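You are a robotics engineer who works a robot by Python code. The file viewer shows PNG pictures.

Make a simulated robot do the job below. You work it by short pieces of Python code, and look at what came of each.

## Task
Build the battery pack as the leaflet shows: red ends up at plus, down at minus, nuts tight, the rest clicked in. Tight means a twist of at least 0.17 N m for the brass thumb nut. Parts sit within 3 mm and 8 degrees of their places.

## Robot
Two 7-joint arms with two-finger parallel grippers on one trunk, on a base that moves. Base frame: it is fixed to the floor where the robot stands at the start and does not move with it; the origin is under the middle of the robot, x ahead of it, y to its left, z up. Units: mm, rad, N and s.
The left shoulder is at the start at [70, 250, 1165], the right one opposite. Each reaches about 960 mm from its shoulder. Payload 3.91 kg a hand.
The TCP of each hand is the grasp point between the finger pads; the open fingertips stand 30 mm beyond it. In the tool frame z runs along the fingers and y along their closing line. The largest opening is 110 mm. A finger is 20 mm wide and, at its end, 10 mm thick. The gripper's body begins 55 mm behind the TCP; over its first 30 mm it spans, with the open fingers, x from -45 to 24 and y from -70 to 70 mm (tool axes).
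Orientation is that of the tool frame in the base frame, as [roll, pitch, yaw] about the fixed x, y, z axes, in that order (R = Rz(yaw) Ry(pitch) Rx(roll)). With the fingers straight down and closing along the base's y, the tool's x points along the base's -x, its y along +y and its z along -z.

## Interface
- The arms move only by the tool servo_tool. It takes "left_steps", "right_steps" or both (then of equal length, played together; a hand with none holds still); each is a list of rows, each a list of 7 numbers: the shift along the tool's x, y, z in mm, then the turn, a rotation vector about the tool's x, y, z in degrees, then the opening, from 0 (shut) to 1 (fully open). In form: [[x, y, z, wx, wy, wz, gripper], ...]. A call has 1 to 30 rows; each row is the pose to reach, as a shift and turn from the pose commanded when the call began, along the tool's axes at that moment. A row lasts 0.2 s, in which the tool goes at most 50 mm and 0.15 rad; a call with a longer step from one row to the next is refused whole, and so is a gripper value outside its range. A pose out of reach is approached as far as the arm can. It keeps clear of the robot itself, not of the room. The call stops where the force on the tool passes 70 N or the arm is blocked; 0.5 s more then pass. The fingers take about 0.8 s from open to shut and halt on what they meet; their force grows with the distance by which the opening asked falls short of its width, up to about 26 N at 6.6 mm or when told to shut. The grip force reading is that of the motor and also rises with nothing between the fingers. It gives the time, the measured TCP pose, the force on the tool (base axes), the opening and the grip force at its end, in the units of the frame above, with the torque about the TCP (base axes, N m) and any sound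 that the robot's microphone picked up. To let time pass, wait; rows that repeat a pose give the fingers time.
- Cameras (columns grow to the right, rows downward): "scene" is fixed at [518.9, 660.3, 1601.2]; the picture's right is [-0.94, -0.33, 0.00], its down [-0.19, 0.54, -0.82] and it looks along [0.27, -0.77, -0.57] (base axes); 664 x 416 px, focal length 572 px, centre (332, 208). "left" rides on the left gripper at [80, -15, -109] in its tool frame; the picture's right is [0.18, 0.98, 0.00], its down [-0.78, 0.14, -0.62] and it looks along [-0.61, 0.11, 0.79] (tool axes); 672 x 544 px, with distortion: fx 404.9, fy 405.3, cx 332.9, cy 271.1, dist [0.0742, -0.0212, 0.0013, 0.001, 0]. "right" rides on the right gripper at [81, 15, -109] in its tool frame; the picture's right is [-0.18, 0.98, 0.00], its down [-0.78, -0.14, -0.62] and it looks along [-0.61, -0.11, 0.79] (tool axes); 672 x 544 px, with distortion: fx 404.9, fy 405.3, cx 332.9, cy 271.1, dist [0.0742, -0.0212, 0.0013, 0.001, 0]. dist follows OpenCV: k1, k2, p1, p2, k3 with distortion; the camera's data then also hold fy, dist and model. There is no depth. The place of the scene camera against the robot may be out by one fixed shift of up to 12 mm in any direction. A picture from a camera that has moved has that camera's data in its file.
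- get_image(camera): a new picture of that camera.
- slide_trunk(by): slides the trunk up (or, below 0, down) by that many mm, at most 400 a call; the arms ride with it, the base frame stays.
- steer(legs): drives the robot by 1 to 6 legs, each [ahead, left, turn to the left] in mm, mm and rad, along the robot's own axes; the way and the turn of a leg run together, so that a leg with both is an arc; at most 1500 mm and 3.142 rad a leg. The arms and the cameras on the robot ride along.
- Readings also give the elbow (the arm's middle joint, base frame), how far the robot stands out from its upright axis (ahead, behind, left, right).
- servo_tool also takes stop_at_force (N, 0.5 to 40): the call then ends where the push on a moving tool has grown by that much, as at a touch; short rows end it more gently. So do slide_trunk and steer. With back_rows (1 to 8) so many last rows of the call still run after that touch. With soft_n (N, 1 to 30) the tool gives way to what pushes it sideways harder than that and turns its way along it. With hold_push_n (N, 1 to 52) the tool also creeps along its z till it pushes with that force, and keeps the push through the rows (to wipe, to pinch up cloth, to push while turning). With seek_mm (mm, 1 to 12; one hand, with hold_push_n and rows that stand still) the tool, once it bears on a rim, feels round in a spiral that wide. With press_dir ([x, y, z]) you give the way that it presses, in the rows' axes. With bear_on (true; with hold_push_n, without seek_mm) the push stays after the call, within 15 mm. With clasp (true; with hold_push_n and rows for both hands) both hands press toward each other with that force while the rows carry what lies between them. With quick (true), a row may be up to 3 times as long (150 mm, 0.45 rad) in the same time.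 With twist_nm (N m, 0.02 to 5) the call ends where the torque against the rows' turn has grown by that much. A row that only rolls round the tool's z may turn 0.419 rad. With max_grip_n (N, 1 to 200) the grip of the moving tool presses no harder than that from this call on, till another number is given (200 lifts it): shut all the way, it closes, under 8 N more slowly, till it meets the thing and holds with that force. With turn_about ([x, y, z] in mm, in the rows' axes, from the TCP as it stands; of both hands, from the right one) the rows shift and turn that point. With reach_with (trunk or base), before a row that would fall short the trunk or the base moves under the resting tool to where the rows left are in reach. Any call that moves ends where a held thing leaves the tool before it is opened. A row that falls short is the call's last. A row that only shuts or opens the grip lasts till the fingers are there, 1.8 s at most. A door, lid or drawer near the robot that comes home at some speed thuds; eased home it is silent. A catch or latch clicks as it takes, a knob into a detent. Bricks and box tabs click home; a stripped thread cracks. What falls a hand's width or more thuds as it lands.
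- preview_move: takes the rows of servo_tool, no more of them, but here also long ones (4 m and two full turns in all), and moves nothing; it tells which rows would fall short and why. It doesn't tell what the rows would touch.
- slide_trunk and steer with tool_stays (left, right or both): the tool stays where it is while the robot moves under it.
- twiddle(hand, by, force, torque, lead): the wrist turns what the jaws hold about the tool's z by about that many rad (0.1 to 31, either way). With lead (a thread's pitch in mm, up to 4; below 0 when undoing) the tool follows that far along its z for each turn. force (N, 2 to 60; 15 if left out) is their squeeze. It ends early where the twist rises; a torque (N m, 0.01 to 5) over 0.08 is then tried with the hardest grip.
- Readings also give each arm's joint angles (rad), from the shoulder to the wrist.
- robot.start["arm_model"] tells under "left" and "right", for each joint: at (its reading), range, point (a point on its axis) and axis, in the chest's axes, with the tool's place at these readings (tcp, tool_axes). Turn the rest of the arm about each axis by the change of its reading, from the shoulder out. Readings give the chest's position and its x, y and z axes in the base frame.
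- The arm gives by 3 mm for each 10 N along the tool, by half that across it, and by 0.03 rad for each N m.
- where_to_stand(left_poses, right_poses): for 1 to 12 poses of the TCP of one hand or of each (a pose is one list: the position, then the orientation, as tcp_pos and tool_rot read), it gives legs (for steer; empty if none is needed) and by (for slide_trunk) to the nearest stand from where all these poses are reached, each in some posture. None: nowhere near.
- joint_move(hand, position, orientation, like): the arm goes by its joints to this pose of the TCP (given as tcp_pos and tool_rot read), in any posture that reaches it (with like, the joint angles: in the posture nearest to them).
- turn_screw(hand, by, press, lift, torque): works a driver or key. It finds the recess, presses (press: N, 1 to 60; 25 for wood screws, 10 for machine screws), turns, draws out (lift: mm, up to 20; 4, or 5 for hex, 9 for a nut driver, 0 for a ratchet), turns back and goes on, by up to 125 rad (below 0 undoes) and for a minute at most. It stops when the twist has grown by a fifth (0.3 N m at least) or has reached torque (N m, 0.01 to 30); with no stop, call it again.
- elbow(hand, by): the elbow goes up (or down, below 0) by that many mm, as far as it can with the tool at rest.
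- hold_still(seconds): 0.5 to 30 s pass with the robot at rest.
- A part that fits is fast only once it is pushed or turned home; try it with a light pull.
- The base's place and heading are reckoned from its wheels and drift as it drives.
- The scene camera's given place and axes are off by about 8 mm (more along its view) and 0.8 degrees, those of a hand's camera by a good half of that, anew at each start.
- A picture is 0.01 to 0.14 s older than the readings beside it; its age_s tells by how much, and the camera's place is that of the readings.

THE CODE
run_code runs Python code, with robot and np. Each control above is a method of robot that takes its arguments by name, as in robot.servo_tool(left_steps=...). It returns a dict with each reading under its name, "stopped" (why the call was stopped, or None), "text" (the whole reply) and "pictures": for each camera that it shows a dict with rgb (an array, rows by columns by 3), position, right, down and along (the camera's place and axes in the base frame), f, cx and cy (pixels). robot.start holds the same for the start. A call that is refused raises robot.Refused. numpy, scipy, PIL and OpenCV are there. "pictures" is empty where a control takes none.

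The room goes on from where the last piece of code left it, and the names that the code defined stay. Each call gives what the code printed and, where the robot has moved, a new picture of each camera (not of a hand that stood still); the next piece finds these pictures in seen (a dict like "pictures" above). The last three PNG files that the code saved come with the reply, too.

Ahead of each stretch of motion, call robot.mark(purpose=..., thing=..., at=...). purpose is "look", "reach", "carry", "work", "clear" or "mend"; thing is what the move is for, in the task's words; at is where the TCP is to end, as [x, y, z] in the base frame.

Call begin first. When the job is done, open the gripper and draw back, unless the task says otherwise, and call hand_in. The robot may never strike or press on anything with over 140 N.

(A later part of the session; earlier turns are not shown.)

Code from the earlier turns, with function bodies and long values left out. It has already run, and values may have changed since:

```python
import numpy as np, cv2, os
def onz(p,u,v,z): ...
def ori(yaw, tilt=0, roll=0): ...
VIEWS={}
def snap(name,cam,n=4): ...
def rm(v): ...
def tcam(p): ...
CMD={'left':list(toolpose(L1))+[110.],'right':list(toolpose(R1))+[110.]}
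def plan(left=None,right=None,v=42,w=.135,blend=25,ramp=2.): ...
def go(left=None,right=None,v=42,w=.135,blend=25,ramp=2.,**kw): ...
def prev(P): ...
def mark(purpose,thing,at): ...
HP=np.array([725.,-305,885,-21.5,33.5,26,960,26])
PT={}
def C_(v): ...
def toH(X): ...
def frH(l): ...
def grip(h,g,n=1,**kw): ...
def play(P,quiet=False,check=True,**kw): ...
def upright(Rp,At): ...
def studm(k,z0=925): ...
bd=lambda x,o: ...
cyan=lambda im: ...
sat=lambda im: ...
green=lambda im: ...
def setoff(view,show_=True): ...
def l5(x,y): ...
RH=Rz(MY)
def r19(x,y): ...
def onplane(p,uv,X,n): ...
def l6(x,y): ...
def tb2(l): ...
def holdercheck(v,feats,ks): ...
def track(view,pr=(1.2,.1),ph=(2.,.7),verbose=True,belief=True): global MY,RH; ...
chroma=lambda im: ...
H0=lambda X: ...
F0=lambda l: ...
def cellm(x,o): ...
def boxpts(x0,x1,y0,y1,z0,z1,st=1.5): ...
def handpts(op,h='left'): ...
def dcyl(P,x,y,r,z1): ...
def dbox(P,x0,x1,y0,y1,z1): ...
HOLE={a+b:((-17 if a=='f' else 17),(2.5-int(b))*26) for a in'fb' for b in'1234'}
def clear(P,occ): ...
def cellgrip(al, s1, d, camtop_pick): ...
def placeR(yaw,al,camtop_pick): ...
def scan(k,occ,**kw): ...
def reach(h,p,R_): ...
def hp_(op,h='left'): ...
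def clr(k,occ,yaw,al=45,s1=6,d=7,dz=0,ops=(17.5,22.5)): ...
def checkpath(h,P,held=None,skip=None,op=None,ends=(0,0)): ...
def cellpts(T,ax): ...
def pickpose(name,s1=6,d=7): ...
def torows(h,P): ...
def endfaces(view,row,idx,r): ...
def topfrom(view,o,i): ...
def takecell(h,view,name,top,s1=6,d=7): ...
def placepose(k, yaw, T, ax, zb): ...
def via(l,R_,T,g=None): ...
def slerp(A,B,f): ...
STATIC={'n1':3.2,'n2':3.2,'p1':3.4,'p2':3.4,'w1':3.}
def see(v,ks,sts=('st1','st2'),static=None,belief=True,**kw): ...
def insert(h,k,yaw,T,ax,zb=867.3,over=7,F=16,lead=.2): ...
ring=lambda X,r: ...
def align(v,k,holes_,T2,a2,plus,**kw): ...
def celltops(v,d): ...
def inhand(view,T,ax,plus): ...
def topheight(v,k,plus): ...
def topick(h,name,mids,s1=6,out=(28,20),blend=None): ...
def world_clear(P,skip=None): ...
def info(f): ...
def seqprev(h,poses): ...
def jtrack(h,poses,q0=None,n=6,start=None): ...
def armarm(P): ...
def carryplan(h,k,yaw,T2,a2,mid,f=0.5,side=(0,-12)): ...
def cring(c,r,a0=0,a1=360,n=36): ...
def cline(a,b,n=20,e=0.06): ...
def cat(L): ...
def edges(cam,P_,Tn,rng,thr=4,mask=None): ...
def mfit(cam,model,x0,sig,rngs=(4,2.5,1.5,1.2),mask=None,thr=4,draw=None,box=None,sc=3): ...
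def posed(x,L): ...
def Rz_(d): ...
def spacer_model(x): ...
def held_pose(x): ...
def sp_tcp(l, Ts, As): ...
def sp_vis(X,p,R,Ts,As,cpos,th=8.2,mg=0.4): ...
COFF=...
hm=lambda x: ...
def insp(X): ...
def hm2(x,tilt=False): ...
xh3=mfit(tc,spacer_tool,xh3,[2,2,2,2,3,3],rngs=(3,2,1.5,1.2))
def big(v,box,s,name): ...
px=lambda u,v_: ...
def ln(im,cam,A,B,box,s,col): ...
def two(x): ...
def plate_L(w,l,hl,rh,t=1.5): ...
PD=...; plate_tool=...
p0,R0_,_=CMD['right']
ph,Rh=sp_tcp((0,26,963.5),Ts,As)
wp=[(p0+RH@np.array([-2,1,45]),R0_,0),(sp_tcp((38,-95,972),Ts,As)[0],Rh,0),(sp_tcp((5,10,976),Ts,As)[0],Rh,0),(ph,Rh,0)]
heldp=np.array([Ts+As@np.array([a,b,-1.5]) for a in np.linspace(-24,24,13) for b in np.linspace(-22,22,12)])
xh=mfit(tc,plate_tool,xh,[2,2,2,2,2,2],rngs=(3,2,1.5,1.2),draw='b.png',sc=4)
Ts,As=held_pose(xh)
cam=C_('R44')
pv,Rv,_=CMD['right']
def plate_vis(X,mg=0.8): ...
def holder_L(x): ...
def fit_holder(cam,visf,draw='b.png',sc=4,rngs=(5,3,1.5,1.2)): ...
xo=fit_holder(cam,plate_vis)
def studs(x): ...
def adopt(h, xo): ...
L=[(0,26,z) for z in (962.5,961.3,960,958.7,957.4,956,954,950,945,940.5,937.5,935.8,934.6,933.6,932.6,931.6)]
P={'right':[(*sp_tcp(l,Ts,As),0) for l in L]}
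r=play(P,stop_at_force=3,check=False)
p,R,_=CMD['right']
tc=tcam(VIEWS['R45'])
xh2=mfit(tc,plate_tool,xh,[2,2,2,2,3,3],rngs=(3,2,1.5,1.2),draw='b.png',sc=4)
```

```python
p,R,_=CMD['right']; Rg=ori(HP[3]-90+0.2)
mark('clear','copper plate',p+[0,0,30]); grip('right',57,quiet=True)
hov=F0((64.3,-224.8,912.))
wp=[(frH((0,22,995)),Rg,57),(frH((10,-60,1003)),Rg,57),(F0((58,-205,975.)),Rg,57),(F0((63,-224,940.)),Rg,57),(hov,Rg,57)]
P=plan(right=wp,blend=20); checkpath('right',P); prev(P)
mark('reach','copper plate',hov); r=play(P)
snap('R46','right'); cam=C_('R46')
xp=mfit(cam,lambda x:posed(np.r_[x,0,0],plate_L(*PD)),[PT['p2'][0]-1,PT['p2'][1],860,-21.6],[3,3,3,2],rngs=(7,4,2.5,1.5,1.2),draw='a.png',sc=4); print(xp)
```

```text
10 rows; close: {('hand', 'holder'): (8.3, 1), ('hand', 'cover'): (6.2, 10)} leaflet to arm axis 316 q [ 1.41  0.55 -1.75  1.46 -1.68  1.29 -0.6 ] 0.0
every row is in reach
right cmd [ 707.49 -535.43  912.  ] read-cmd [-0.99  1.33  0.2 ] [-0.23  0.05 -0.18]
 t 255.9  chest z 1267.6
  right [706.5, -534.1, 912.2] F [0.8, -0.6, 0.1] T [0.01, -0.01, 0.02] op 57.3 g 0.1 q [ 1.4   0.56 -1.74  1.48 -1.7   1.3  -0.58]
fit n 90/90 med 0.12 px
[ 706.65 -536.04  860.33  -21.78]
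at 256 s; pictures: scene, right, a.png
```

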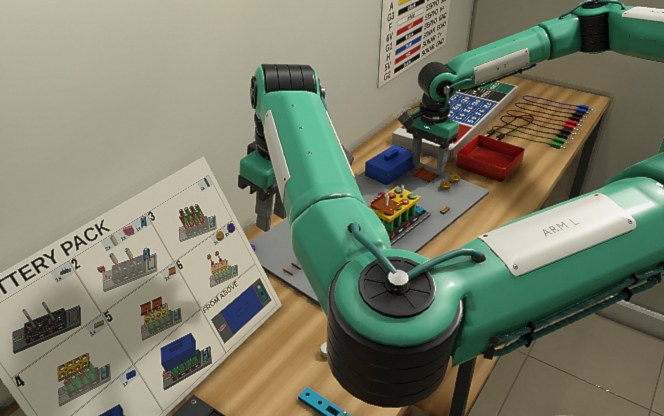

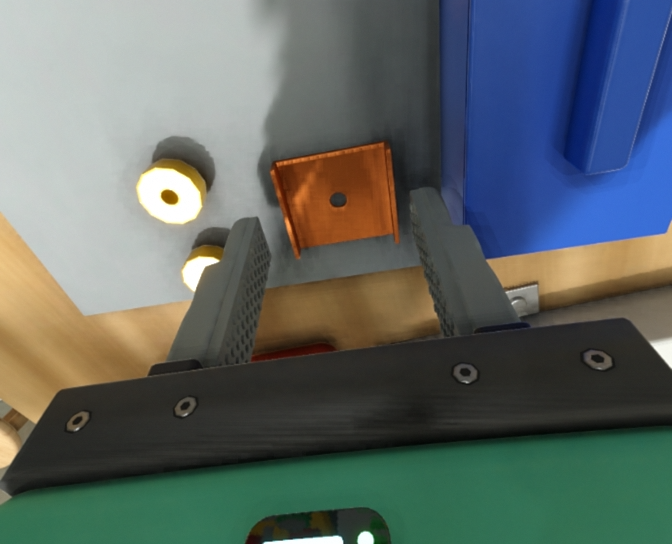

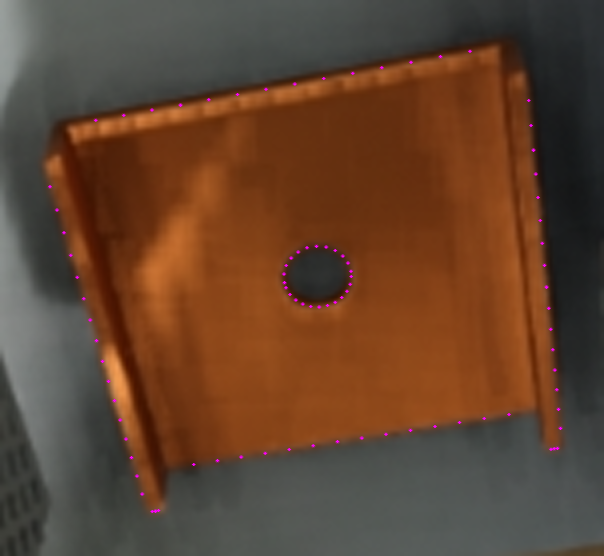

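```python
setoff('R46'); Rg=ori(xp[3]-90); tgt=np.array([xp[0],xp[1],xp[2]+0.5+31.3])
mark('reach','copper plate',tgt)
r=go(right=[(tgt+[0,0,11],Rg,57),(tgt,Rg,57)],v=6,blend=2,ramp=1,stop_at_force=3)
if not r['stopped']:
    r=grip('right',0,max_grip_n=7)
    snap('R47','right'); tc=tcam(VIEWS['R47'])
    xh=mfit(tc,plate_tool,[0,0,-32.1,0,0,0],[2,2,2,2,1,1],rngs=(3,2,1.5,1.2),draw='b.png',sc=4); print(xh)
    if abs(r['right_opening']-47.5)<1 and np.abs(xh[3:]).max()<1.5:
        STATIC.pop('p2',None)
        Ts,As=held_pose(xh); p0,R0_,_=CMD['right']
        ph,Rh=sp_tcp((0,-26,963.5),Ts,As)
        wp=[(p0+RH@np.array([-2,1,45]),R0_,0),(sp_tcp((32,-130,966),Ts,As)[0],Rh,0),(sp_tcp((4,-42,975),Ts,As)[0],Rh,0),(ph,Rh,0)]
        P=plan(right=wp,blend=20); checkpath('right',P,held=heldp,op=48); prev(P)
        mark('carry','copper plate',ph); r=play(P,max_grip_n=12)
        snap('R48','right'); tc=tcam(VIEWS['R48'])
        xh=mfit(tc,plate_tool,xh,[2,2,2,2,2,2],rngs=(3,2,1.5,1.2),draw='b.png',sc=4); print(xh)
```

```text
moved belief right [-1.23  0.84  0.46] [-0.24  0.02 -0.19]
right cmd [ 706.65 -536.04  892.13] read-cmd [-0.45  0.04 -0.43] [ 0.42 -0.33 -0.04]
 t 257.2  chest z 1267.3
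  right [706.2, -536.0, 891.7] F [0.6, 0.3, -0.4] T [-0.02, -0.03, 0.01] op 57.3 g 0.0 q [ 1.38  0.55 -1.76  1.45 -1.7   1.25 -0.6 ]
right cmd [ 706.65 -536.04  892.13] read-cmd [ 0.15 -1.16  0.07] [ 0.25 -0.14  0.02]
 t 258.4  chest z 1267.3
  right [706.8, -537.2, 892.2] F [-0.26, 0.06, 0.28] T [0.01, 0.0, 0.0] op 47.8 g 6.0 q [ 1.38  0.55 -1.76  1.45 -1.7   1.26 -0.59]
fit n 90/90 med 0.13 px
[ -0.16   0.25 -31.94  -0.14  -0.65   0.4 ]
9 rows; close: {('hand', 'mat'): (8.0, 1), ('hand', 'cover'): (5.4, 1), ('held', 'mat'): (4.4, 1), ('held', 'holder'): (4.4, 9)} leaflet to arm axis 369 q [ 1.51  0.21 -1.7   1.5  -1.63  1.41 -0.24] 0.0
every row is in reach
right cmd [ 720.57 -324.65  995.43] read-cmd [-0.37 -0.45  0.77] [ 0.62 -0.1  -0.23]
 t 260.8  chest z 1266.2
  right [720.2, -325.1, 996.2] F [0.4, -0.1, -0.9] T [-0.01, 0.02, 0.03] op 47.4 g 13.2 q [ 1.51  0.22 -1.69  1.52 -1.63  1.41 -0.23]
fit n 87/90 med 0.16 px
[ -0.19   0.02 -32.22  -0.02  -0.33   0.14]
at 261 s; pictures: scene, right, b.png
```

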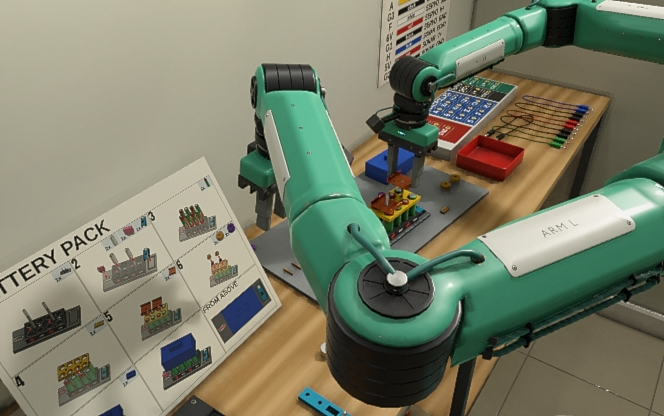

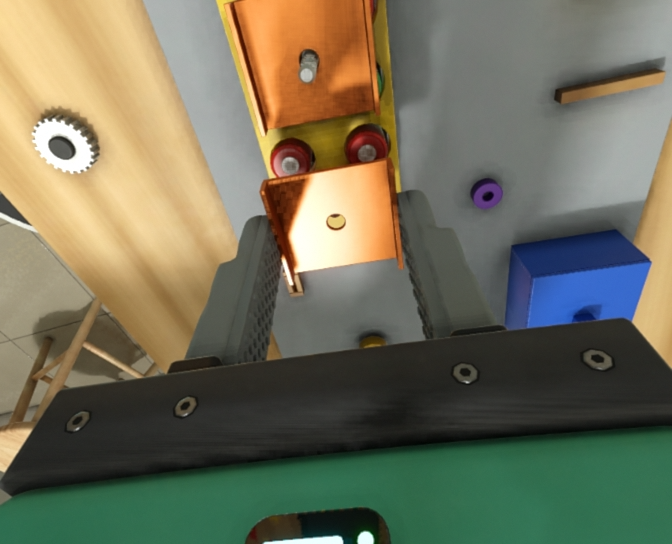

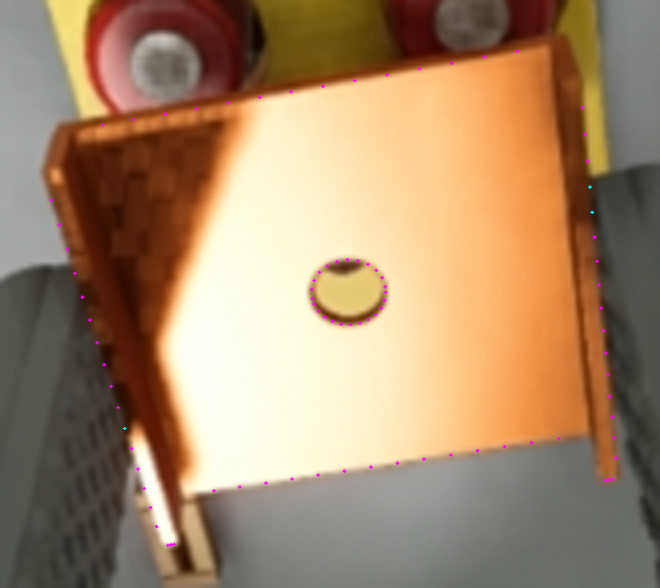

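```python
Ts,As=held_pose(xh); cam=C_('R48'); setoff('R48'); pv,Rv,_=CMD['right']
def vis2(X):
    l=np.array([toH(q) for q in X]); hid=(np.abs(l[:,2]-932.3)<2)&(l[:,1]>0)
    return plate_vis(X)&~hid
xo=fit_holder(cam,vis2); print(studs(xo))
```

```text
moved belief right [-1.24 -0.18  0.59] [ 0.63 -0.11 -0.22]
fit n 104/122 med 0.13 px
fit n 111/127 med 0.14 px
[ 729.54 -298.69  900.73  -22.48    0.42    0.      0.51    2.94    3.76    6.95]
[[-0.03 53.21 -7.29]
 [-0.52  1.22 -6.43]]
at 261 s; pictures: b.png
```

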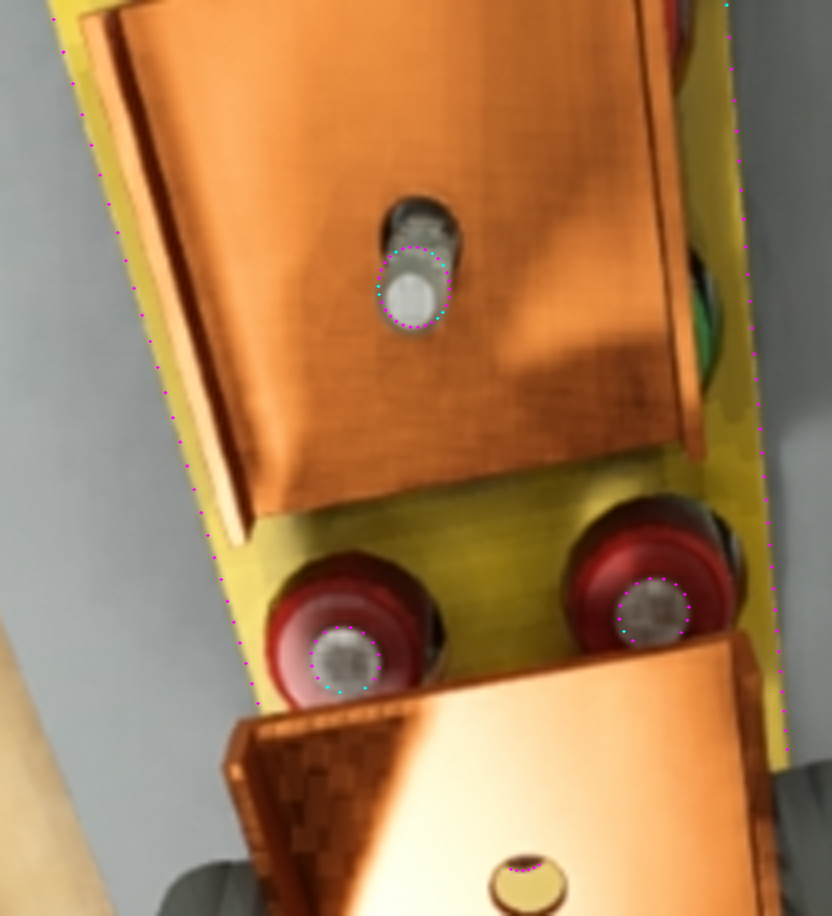

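```python
def holder_L(x,flat=(1,0)):
    L=[cring((0,b,56.7),x[7],n=30) if fl else cring((0,b,55.8),2.95,170,370,30) for b,fl in zip((26,-26),flat)]
    for k,(a,b) in COFF.items(): L.append(cring((HOLE[k][0]+a*0.7,HOLE[k][1]+b*0.7,32.3),x[8] if k[1] in '13' else x[9],n=16))
    S=[cline((-30,-53.9,0),(-30,53.9,0),40),cline((30,-53.9,0),(30,53.9,0),40),cline((-30,-53.9,0),(30,-53.9,0),20)]
    L.append(posed(np.r_[x[4],x[5],26.0,x[6],0,0],S))
    return cat(L)
def fit_holder(cam,visf,flat,draw='b.png',sc=4,rngs=(5,3,1.5,1.2),start=None):
    x0=np.array([HP[0],HP[1],900,HP[3],0.3,0,0,2.1,3.8,6.95,0,0]); f=lambda x: posed(np.r_[x[:4],x[10:12]],[holder_L(x,flat)])
    x=x0 if start is None else np.r_[start[:4],x0[4:]]
    for it in range(2):
        vis=visf(f(x)[0]); g=lambda x: tuple(a[vis] for a in f(x))
        x=mfit(cam,g,np.r_[x[:4],x0[4:]],[3,3,3,1,0.3,0.3,0.3,0.15,0.1,0.1,0.15,0.15],rngs=rngs if it==0 else (1.5,1.2),draw=draw,sc=sc)
    print(x); return x
def studs(x): 
    R=Rz_(x[3])@rm(np.radians([x[10],x[11],0])); return np.array([insp(x[:3]+R@np.array([0,b,56.7])) for b in(26,-26)])
xo=fit_holder(cam,vis2,(1,0),start=xo-np.r_[0.3,0.8,np.zeros(8)],rngs=(3,2,1.5,1.2)); print(studs(xo))
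```

```text
fit n 122/127 med 0.11 px
fit n 108/129 med 0.13 px
[ 729.32 -298.83  900.77  -22.18    0.58    0.      0.23    2.28    3.81    6.95   -0.11   -0.02]
[[-0.33 53.11 -7.26]
 [-0.55  1.11 -6.3 ]]
at 261 s; pictures: b.png
```

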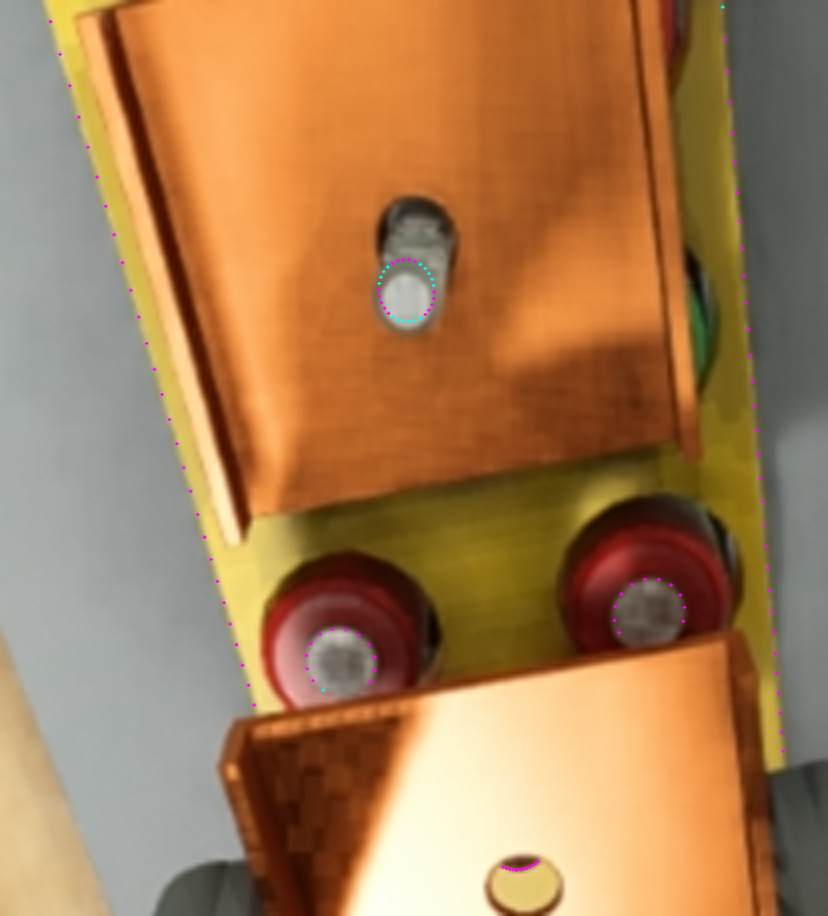

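```python
def disc(cam,X,r,rngs=(4,2.5,1.5,1.2),draw=None,frame=np.eye(3),sr=0.3,arc=(0,360),sc=10):
    X=np.array(X,float)
    def m(x):
        P_,T_=cring((x[0],x[1],0),x[2],*arc,n=40); return P_@frame.T+X,T_@frame.T
    x=mfit(cam,m,[0,0,r],[3,3,sr],rngs=rngs,draw=draw,sc=sc); return X+frame@np.array([x[0],x[1],0]),x[2]
t41=tcam(VIEWS['R41']); T_,A_=held_pose(xh3); cl=(t41['position']-T_)@A_; print('cam',cl)
out=[]
for i,b in enumerate((26,-26)):
    X,r_=disc(t41,T_+A_@np.array([0,b,30.7]),2.1,frame=A_,draw='a%d.png'%i,sr=0.1,rngs=(3,2,1.2)); l=(X-T_)@A_; print(l,r_); out.append(l)
s=52/np.linalg.norm(out[0]-out[1]); print([cl+(l-cl)*s for l in out])
X,r_=disc(cam,frH((0,26,956.7))+[-1.3,0.6,0.7],2.1,draw='a2.png',sr=0.1,rngs=(3,2,1.2)); print(insp(X),r_)
```

```text
cam [ 14.09  81.88 128.77]
fit n 37/40 med 0.14 px
[-0.53 25.3  30.7 ] 1.9930158791863541
fit n 40/40 med 0.08 px
[ -0.58 -26.14  30.7 ] 1.9825488929848165
[array([-0.69, 24.69, 29.63]), array([ -0.74, -27.31,  29.63])]
fit n 40/40 med 0.03 px
[-0.53 52.34 -7.27] 1.9920201194083038
at 261 s; pictures: a0.png, a1.png, a2.png
```

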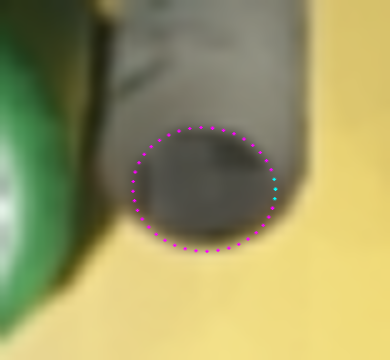

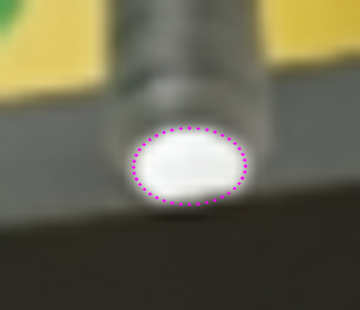

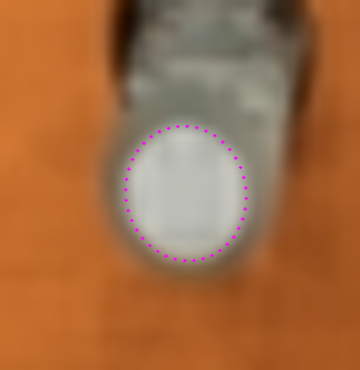

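```python
xo2=xo.copy(); xo2[:2]+=(RH@np.array([0,-0.55,0]))[:2]; xo2[3]=-22.05
adopt('right',xo2); p,R,_=CMD['right']; print(toH(p+R@Ts))
L=[(0,-26,z) for z in (962,960.5,959,957.5,956,954,950,945,940.5,937.5,935.8,934.5,933.4,932.4,931.4)]
P={'right':[(*sp_tcp(l,Ts,As),0) for l in L]}
mark('carry','copper plate',P['right'][-1][0]); r=play(P,stop_at_force=3,check=False)
p,R,_=CMD['right']; print(r['stopped'],toH(p+R@Ts))
snap('R49','right'); tc=tcam(VIEWS['R49'])
xh2=mfit(tc,plate_tool,xh,[2,2,2,2,3,3],rngs=(3,2,1.5,1.2),draw='b.png',sc=4); print(xh2)
```

```text
[  0.45 -26.56 963.03]
right cmd [ 720.88 -324.34  963.62] read-cmd [-0.18  0.54  0.88] [-0.19 -0.05  0.01]
 t 264.3  chest z 1266.2
  right [720.7, -323.8, 964.5] F [-0.7, -0.3, 0.4] T [0.05, 0.0, -0.01] op 47.4 g 13.0 q [ 1.47  0.2  -1.72  1.49 -1.66  1.39 -0.23]
None [  0.  -26.  931.4]
fit n 83/90 med 0.20 px
[ -0.2   -0.13 -32.42  -0.13  -0.96   0.26]
at 264 s; pictures: scene, right, b.png
```

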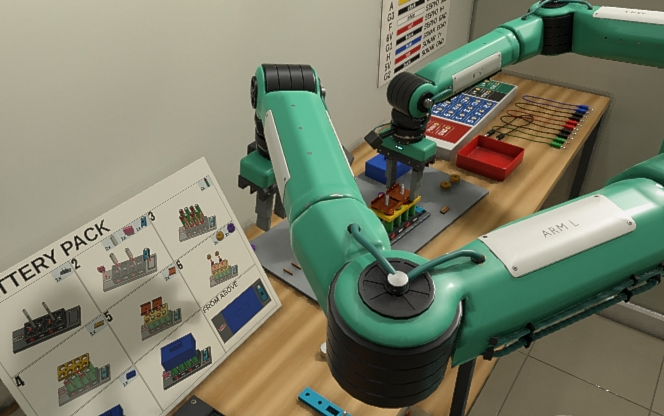

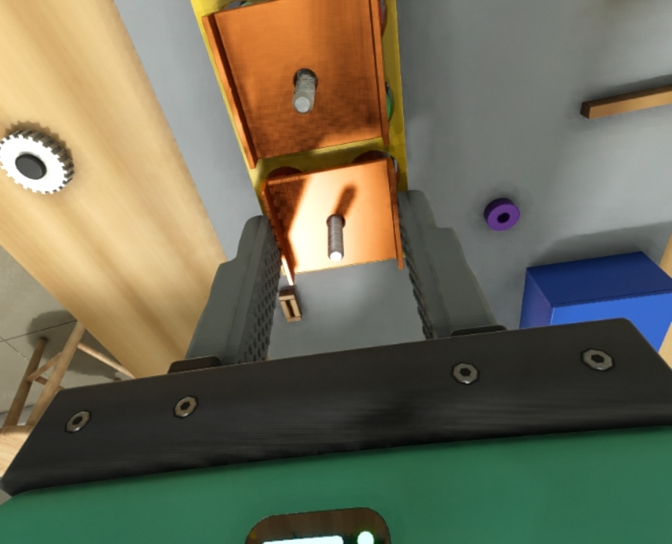

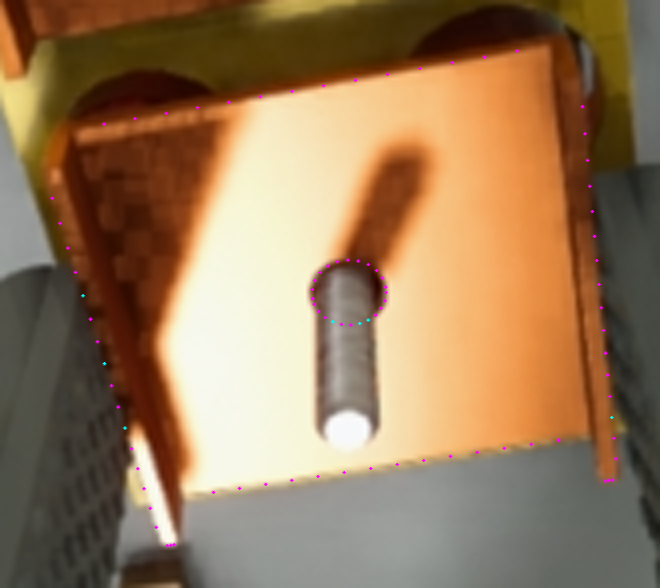

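```python
p,R,_=CMD['right']; Rw1=ori(HP[3]); RW=CMD['left'][1]
hovR=np.array([PT['w1'][0],PT['w1'][1],909.])
tipL=np.array([PT['w2'][0],PT['w2'][1],861.]); hovL=tipL-31.3*RW[:,2]+[0,0,18]
CMD['right'][2]=57
Rw=[(frH((2,-28,1000)),R,57),(frH((50,-65,1005)),slerp(R,Rw1,0.5),42),(hovR+[-3,0,50],slerp(R,Rw1,0.97),29),(hovR,Rw1,29)]
Lw=[(np.array([880,-80,1070.]),RW,30),(hovL+[-12,0,60],RW,29),(hovL,RW,29)]
P=plan(left=Lw,right=Rw,blend=22,w=0.145); print(len(P['left']))
checkpath('left',{'left':P['left']},op=29); checkpath('right',{'right':P['right']}); armarm(P); prev(P)
print({k:round(float(v),1) for k,v in world_clear(hovL-[0,0,18]+hp_(29,'left')@RW.T).items() if v<60})
CMD['right'][2]=0
```

```text
14
14 rows; close: {('hand', 'leaflet'): (3.4, 9)} leaflet to arm axis 82 q [ 1.26  0.6  -1.45  1.1  -1.88  1.26 -2.53] 0.0
14 rows; close: {('hand', 'holder'): (6.2, 1)} leaflet to arm axis 364 q [ 1.4   0.2  -1.75  1.16 -1.64  1.31 -2.12] 0.0
arm-arm (150, 5)
every row is in reach
{'mat': 1.6, 'wall': 25.3, 'leaflet': 25.5}
at 264 s; pictures: scene
```

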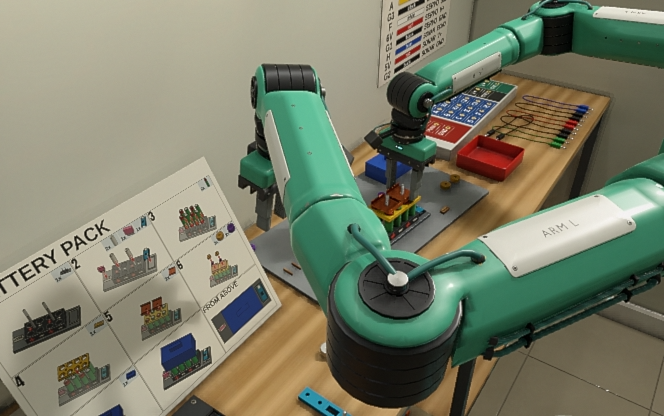

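```python
Lw=[(np.array([865,-125,1060.]),RW,30),(hovL+[-16,-18,55],RW,29),(hovL,RW,29)]
CMD['right'][2]=57
P=plan(left=Lw,right=Rw,blend=22,w=0.145); CMD['right'][2]=0
checkpath('left',{'left':P['left']},op=29); armarm(P)
mn=min(world_clear(p_+hp_(29,'left')@R_.T)['leaflet'] for p_,R_,g_ in P['left']); print(mn)
if mn>15:
    mark('clear','copper plate',CMD['right'][0]+[0,0,30]); grip('right',57,quiet=True)
    mark('reach','purple washer',hovR); r=play(P)
    snap('R50','right'); snap('L43','left')
    big('R50',(280,140,400,260),6,'a.png'); big('L43',(280,140,400,260),6,'b.png')
```

```text
14 rows; close: {} leaflet to arm axis 84 q [ 1.26  0.6  -1.45  1.1  -1.88  1.26 -2.53] 0.0
arm-arm (118, 6)
15.940066439016366
left cmd [ 973.75 -129.85  909.82] read-cmd [ 1.65 -0.55  0.68] [ 0.1  -0.17 -0.48]
right cmd [ 785.09 -408.44  909.  ] read-cmd [-0.79 -0.16  1.5 ] [-0.43 -0.2  -0.25]
 t 268.2  chest z 1266.6
  left [975.4, -130.4, 910.5] F [1.3, -0.2, -0.7] T [0.01, -0.01, 0.03] op 29.2 g 0.1 q [ 1.25  0.61 -1.43  1.12 -1.9   1.27 -2.53]
  right [784.3, -408.6, 910.5] F [-0.3, 0.1, -0.7] T [-0.01, 0.0, 0.0] op 29.1 g 0.0 q [ 1.4   0.2  -1.74  1.19 -1.66  1.32 -2.09]
at 268 s; pictures: scene, right, left, a.png, b.png
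```

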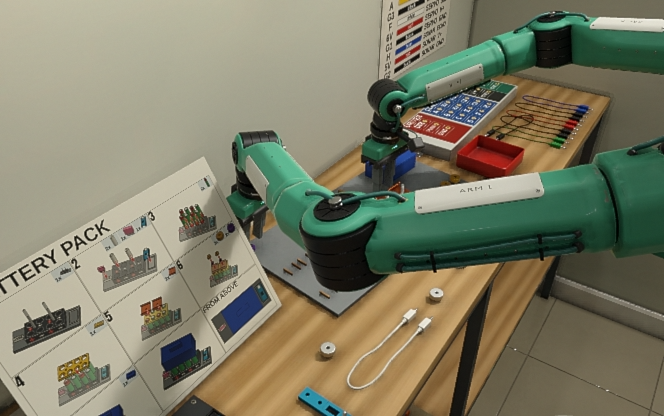

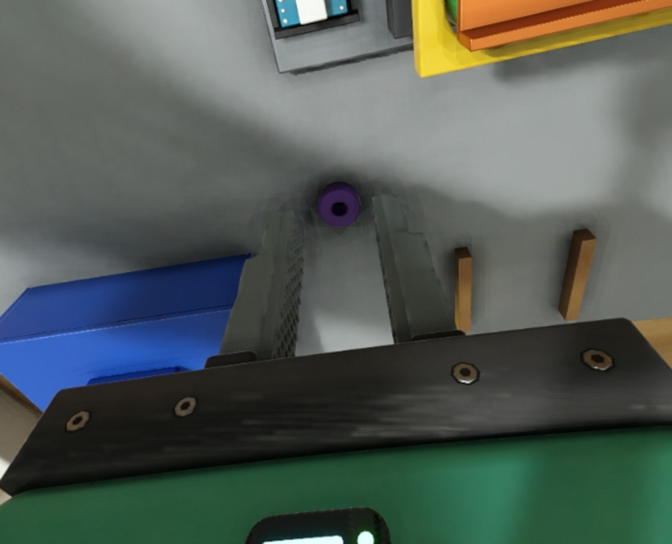

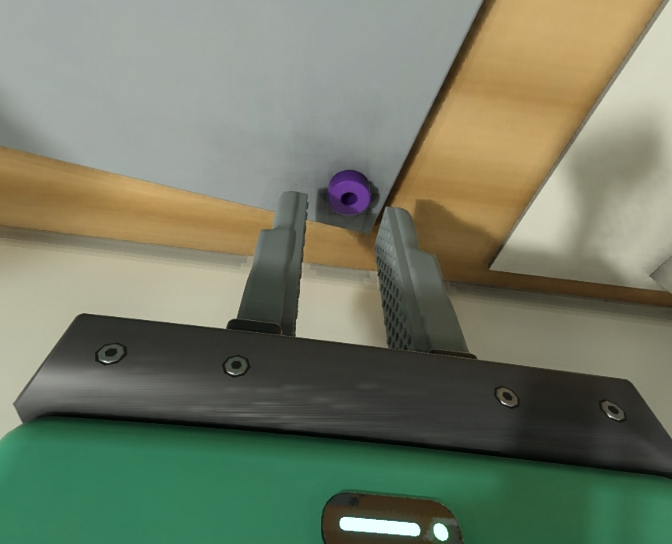

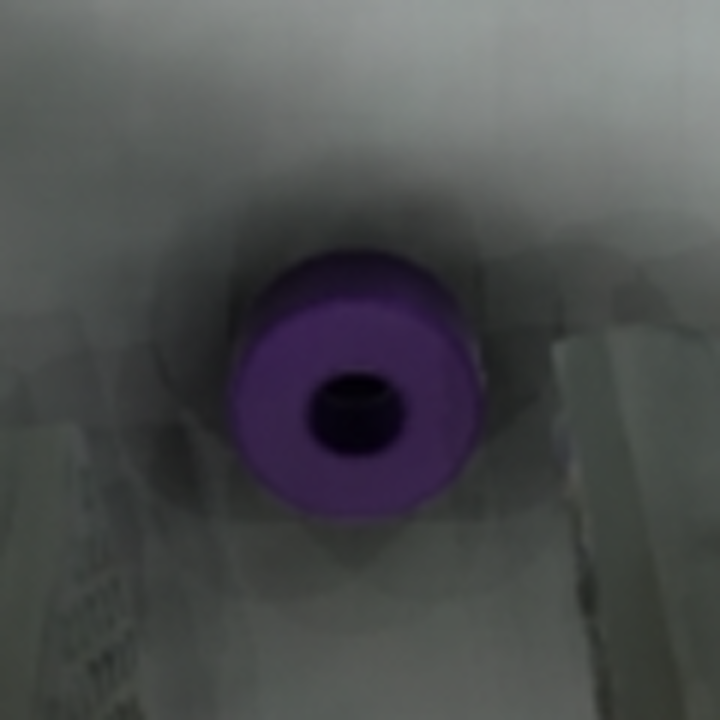

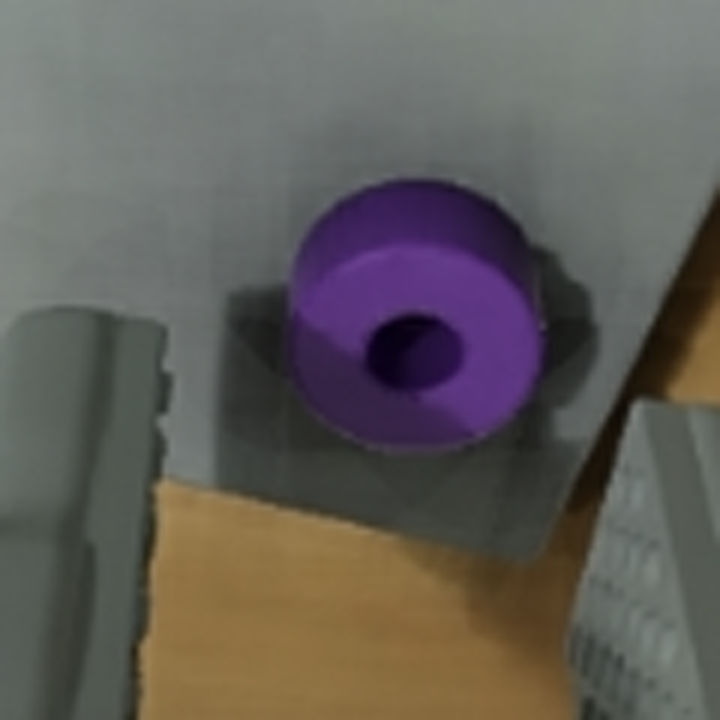

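```python
def cyl_L(ro,rb,hh,az,top_near=True):
    # az: direction (deg) from the part toward the camera, in the part's frame
    L=[cring((0,0,0),rb,n=24),cring((0,0,0),ro,az+95,az+265,24),cring((0,0,-hh),ro,az-75,az+75,20)]
    return L
WF={}
for v,k in(('R50','w1'),('L43','w2')):
    cam=C_(v); q=np.ravel(onz(cam,*({'R50':(339,208.7),'L43':(348.7,198.5)}[v]),867)); d=cam['position']-q; az=np.degrees(np.arctan2(d[1],d[0]))
    x=mfit(cam,lambda x:posed(np.r_[x[:2],867,0,0,0],cyl_L(x[2],x[3],x[4],az)),[q[0],q[1],8.7,3.3,8],[2,2,1,1,2],rngs=(3,2,1.5,1.2),draw=v+'.png',sc=8,thr=2.5); print(v,x,PT[k]); WF[k]=x
```

```text
fit n 68/68 med 0.13 px
R50 [ 786.18 -408.66    8.67    3.4     8.33] [ 785.09 -408.44  867.27]
fit n 64/68 med 0.14 px
L43 [ 980.03 -129.56    8.89    3.38    7.77] [ 979.   -131.26  867.6 ]
at 268 s; pictures: R50.png, L43.png
```

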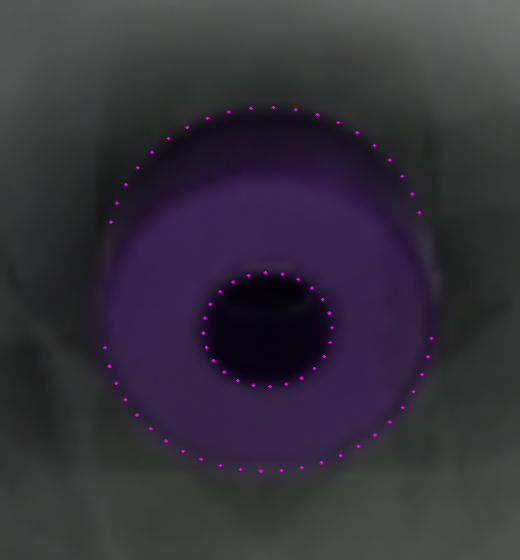

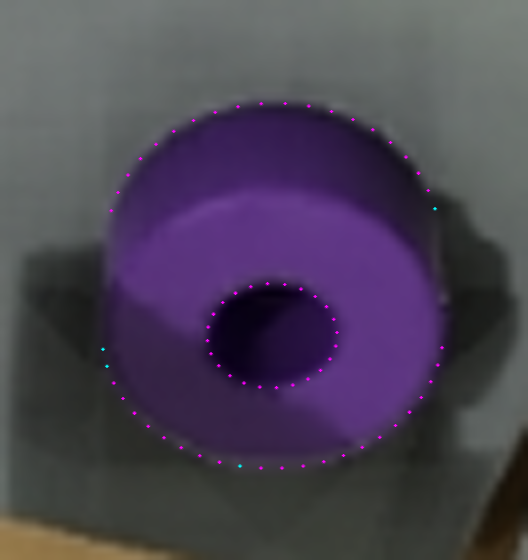

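```python
setoff('R50'); setoff('L43'); STATIC.pop('w1',None)
tR=np.array([*WF['w1'][:2],860.8+31.3]); tL=np.array([*WF['w2'][:2],861.7])-31.3*RW[:,2]
mark('reach','purple washer',tR)
r=go(left=[(tL+[0,0,10],RW,29),(tL,RW,29)],right=[(tR+[0,0,10],Rw1,29),(tR,Rw1,29)],v=5,blend=2,ramp=1,stop_at_force=3)
if not r['stopped']:
    r=play({h_:[(CMD[h_][0],CMD[h_][1],0)] for h_ in('left','right')},max_grip_n=6,check=False)
    snap('R51','right'); snap('L44','left')
    big('R51',(280,150,400,270),6,'a.png'); big('L44',(280,150,400,270),6,'b.png')
```

```text
moved belief right [-0.43 -0.55  2.11] [-0.45 -0.13 -0.3 ]
moved belief left [ 1.88 -0.91 -0.32] [ 0.13 -0.11 -0.43]
left cmd [ 974.78 -128.16  892.52] read-cmd [-1.58 -0.74  1.08] [ 0.15 -0.01  0.21]
right cmd [ 786.18 -408.66  892.1 ] read-cmd [-0.28  0.06 -1.6 ] [-0.13  0.24  0.27]
 t 269.6  chest z 1266.6
  left [973.2, -128.9, 893.6] F [-0.1, -0.2, -1.1] T [0.0, 0.0, 0.0] op 29.2 g 0.2 q [ 1.23  0.6  -1.44  1.1  -1.9   1.24 -2.53]
  right [785.9, -408.6, 890.5] F [-0.2, 0.5, -0.6] T [-0.01, 0.02, -0.02] op 29.1 g 0.0 q [ 1.38  0.19 -1.75  1.15 -1.66  1.3  -2.12]
left cmd [ 974.78 -128.16  892.52] read-cmd [-1.18 -1.24  0.98] [-0.11  0.36  0.15]
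right cmd [ 786.18 -408.66  892.1 ] read-cmd [-0.18  0.06 -1.  ] [-0.13  0.24  0.27]
 t 271.0  chest z 1266.6
  left [973.6, -129.4, 893.5] F [-0.1, 0.34, -0.13] T [0.04, -0.03, -0.01] op 16.3 g 4.9 q [ 1.23  0.6  -1.43  1.1  -1.9   1.25 -2.53]
  right [786.0, -408.6, 891.1] F [-0.1, -0.06, 0.05] T [0.01, -0.02, -0.01] op 17.6 g 7.2 q [ 1.38  0.19 -1.75  1.15 -1.66  1.3  -2.12]
at 271 s; pictures: scene, right, left, a.png, b.png
```

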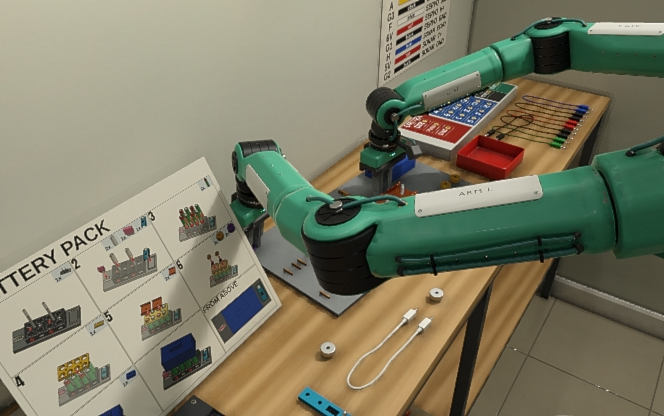

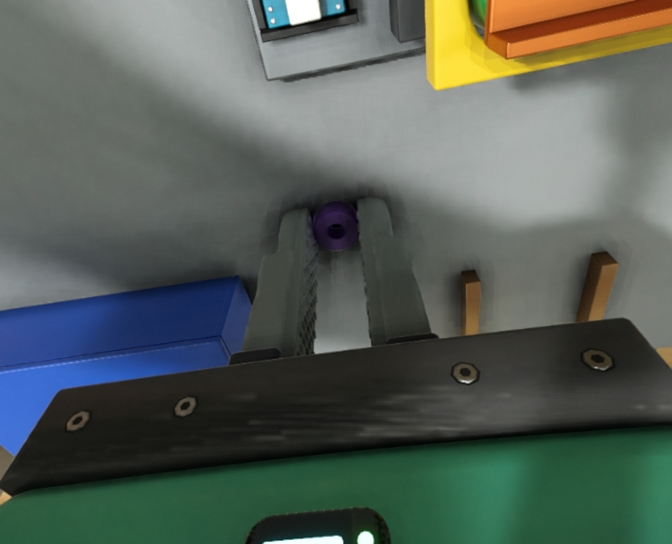

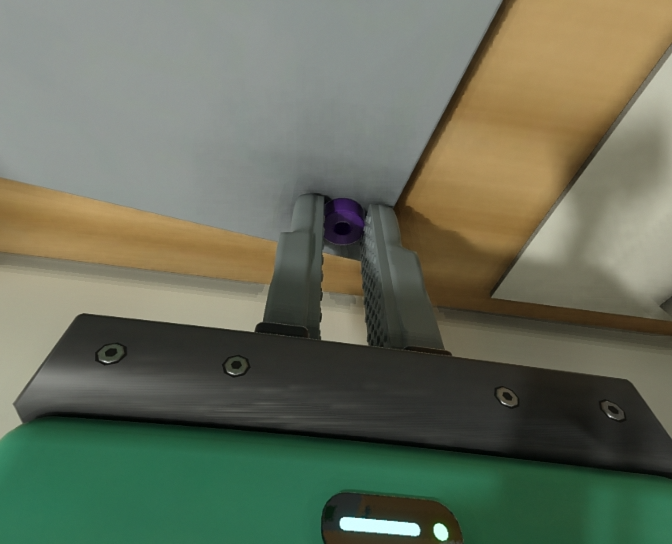

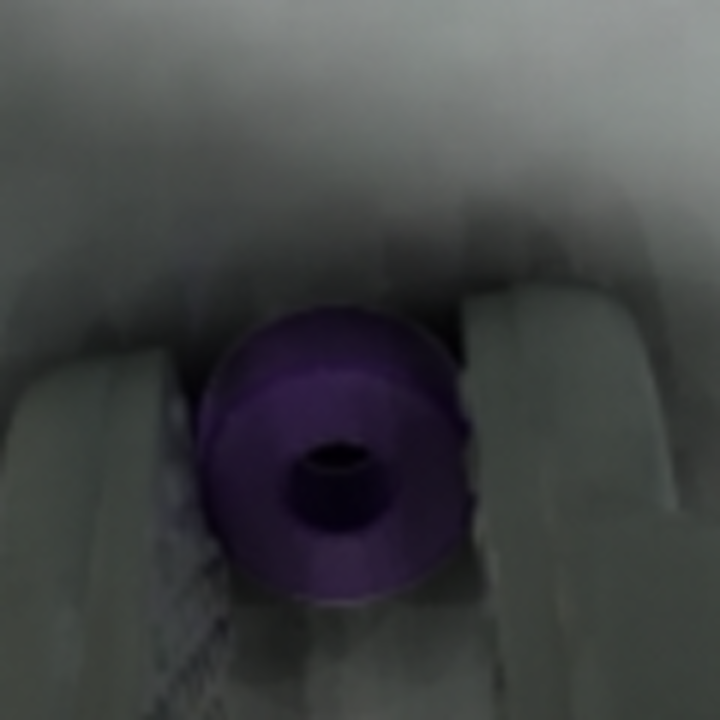

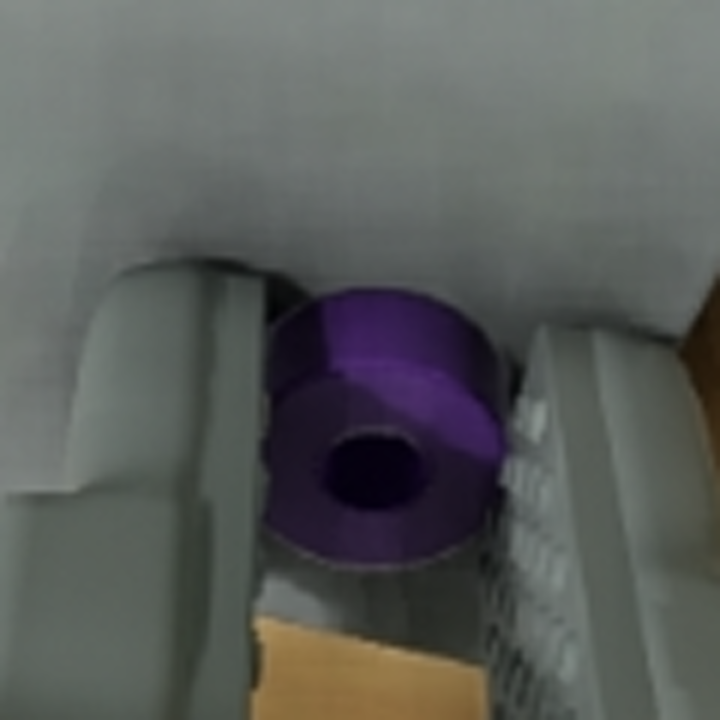

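```python
Mc=np.array([[1,0,0],[0,-1,0],[0,0,-1.]])   # level frame on the tool: X=tool x (toward camera), Y=-tool y, Z=-tool z
def wash_L(ro=8.9,rb=3.4,hh=8): return [cring((0,0,0),rb,n=24),cring((0,0,0),ro,115,245,24),cring((0,0,-hh),ro,-55,55,20)]
def wash_tool(x,**k):
    P_,T_=posed(np.r_[x[:3],0,x[3:5]],wash_L(**k)); return P_@Mc.T,T_@Mc.T
WH={}
for v,x0 in(('R51',[0,0,-25,0,0]),('L44',[-1,0,-26,0,10]),('L44',[-1,0,-26,0,-10])):
    tc=tcam(VIEWS[v]); x=mfit(tc,wash_tool,x0,[2,2,2,1,1],rngs=(4,2,1.5,1.2),draw=v+'_%d.png'%x0[4],sc=8,thr=2); print(v,x)
print(RW.T@np.array([0,0,1.]), Mc@(RW.T@np.array([0,0,1.])), rm(np.radians([0,10,0]))@np.array([0,0,1.]))
```

```text
fit n 64/68 med 0.21 px
R51 [  0.5    0.1  -24.35   0.02   0.58]
fit n 65/68 med 0.21 px
L44 [ -1.98  -0.18 -27.65   0.56 -12.86]
fit n 66/68 med 0.21 px
L44 [ -1.99  -0.18 -27.66   0.56 -12.93]
[-0.17 -0.   -0.98] [-0.17  0.    0.98] [0.17 0.   0.98]
at 271 s; pictures: R51_0.png, L44_10.png, L44_-10.png
```

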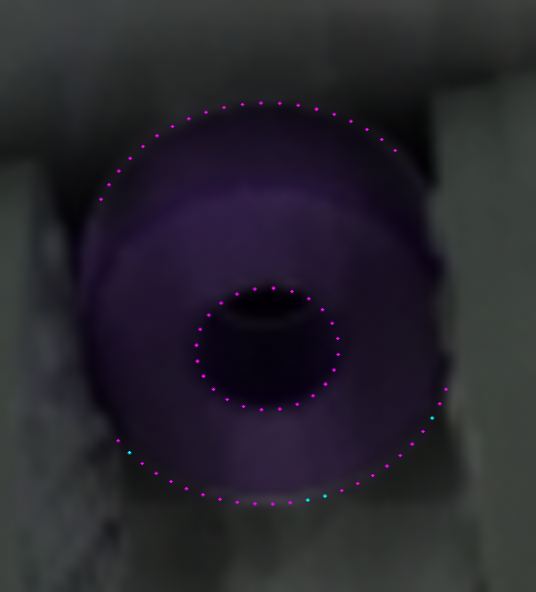

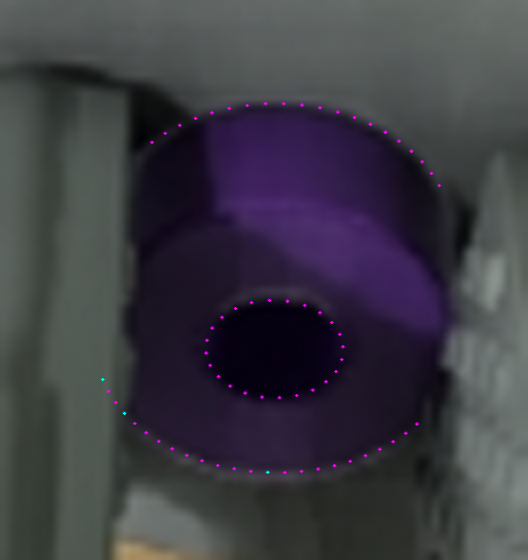

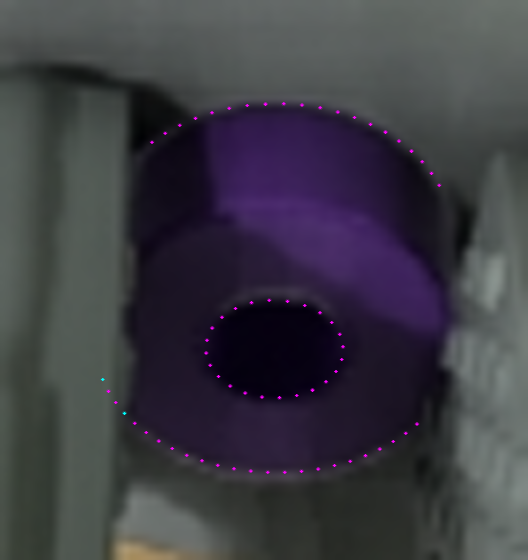

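```python
p,R,_=CMD['left']; t2=p+np.array([0.966,-0.259,0])*5.5+[0,0,-2.0]
mark('mend','purple washer',t2)
grip('left',26,quiet=True)
r=play({'left':[(p+(t2-p)*np.array([1,1,f]),R,26) for f in(0.3,0.65,1)]},stop_at_force=2,check=False)
print(r['stopped'])
r=grip('left',0,max_grip_n=6)
snap('L45','left'); tc=tcam(VIEWS['L45'])
x=mfit(tc,wash_tool,[3.5,0,-25,0,-10],[2,2,2,1,1],rngs=(4,2,1.5,1.2),draw='a.png',sc=8,thr=2); print(x)
```

```text
left cmd [ 980.09 -129.58  890.52] read-cmd [-1.09 -0.72  0.68] [ 0.13 -0.06  0.21]
 t 272.8  chest z 1266.6
  left [979.0, -130.3, 891.2] F [0.5, 0.2, -1.0] T [0.02, -0.03, 0.03] op 26.5 g 0.1 q [ 1.23  0.59 -1.44  1.08 -1.9   1.24 -2.54]
None
left cmd [ 980.09 -129.58  890.52] read-cmd [-0.19 -0.82  0.78] [-0.03  0.22 -0.06]
 t 274.0  chest z 1266.6
  left [979.9, -130.4, 891.3] F [-0.67, 0.29, 1.17] T [0.01, 0.02, -0.02] op 16.5 g 4.5 q [ 1.23  0.59 -1.43  1.06 -1.89  1.24 -2.55]
fit n 66/68 med 0.29 px
[  3.04  -0.15 -24.56  -2.1  -10.82]
at 274 s; pictures: scene, left, a.png
```

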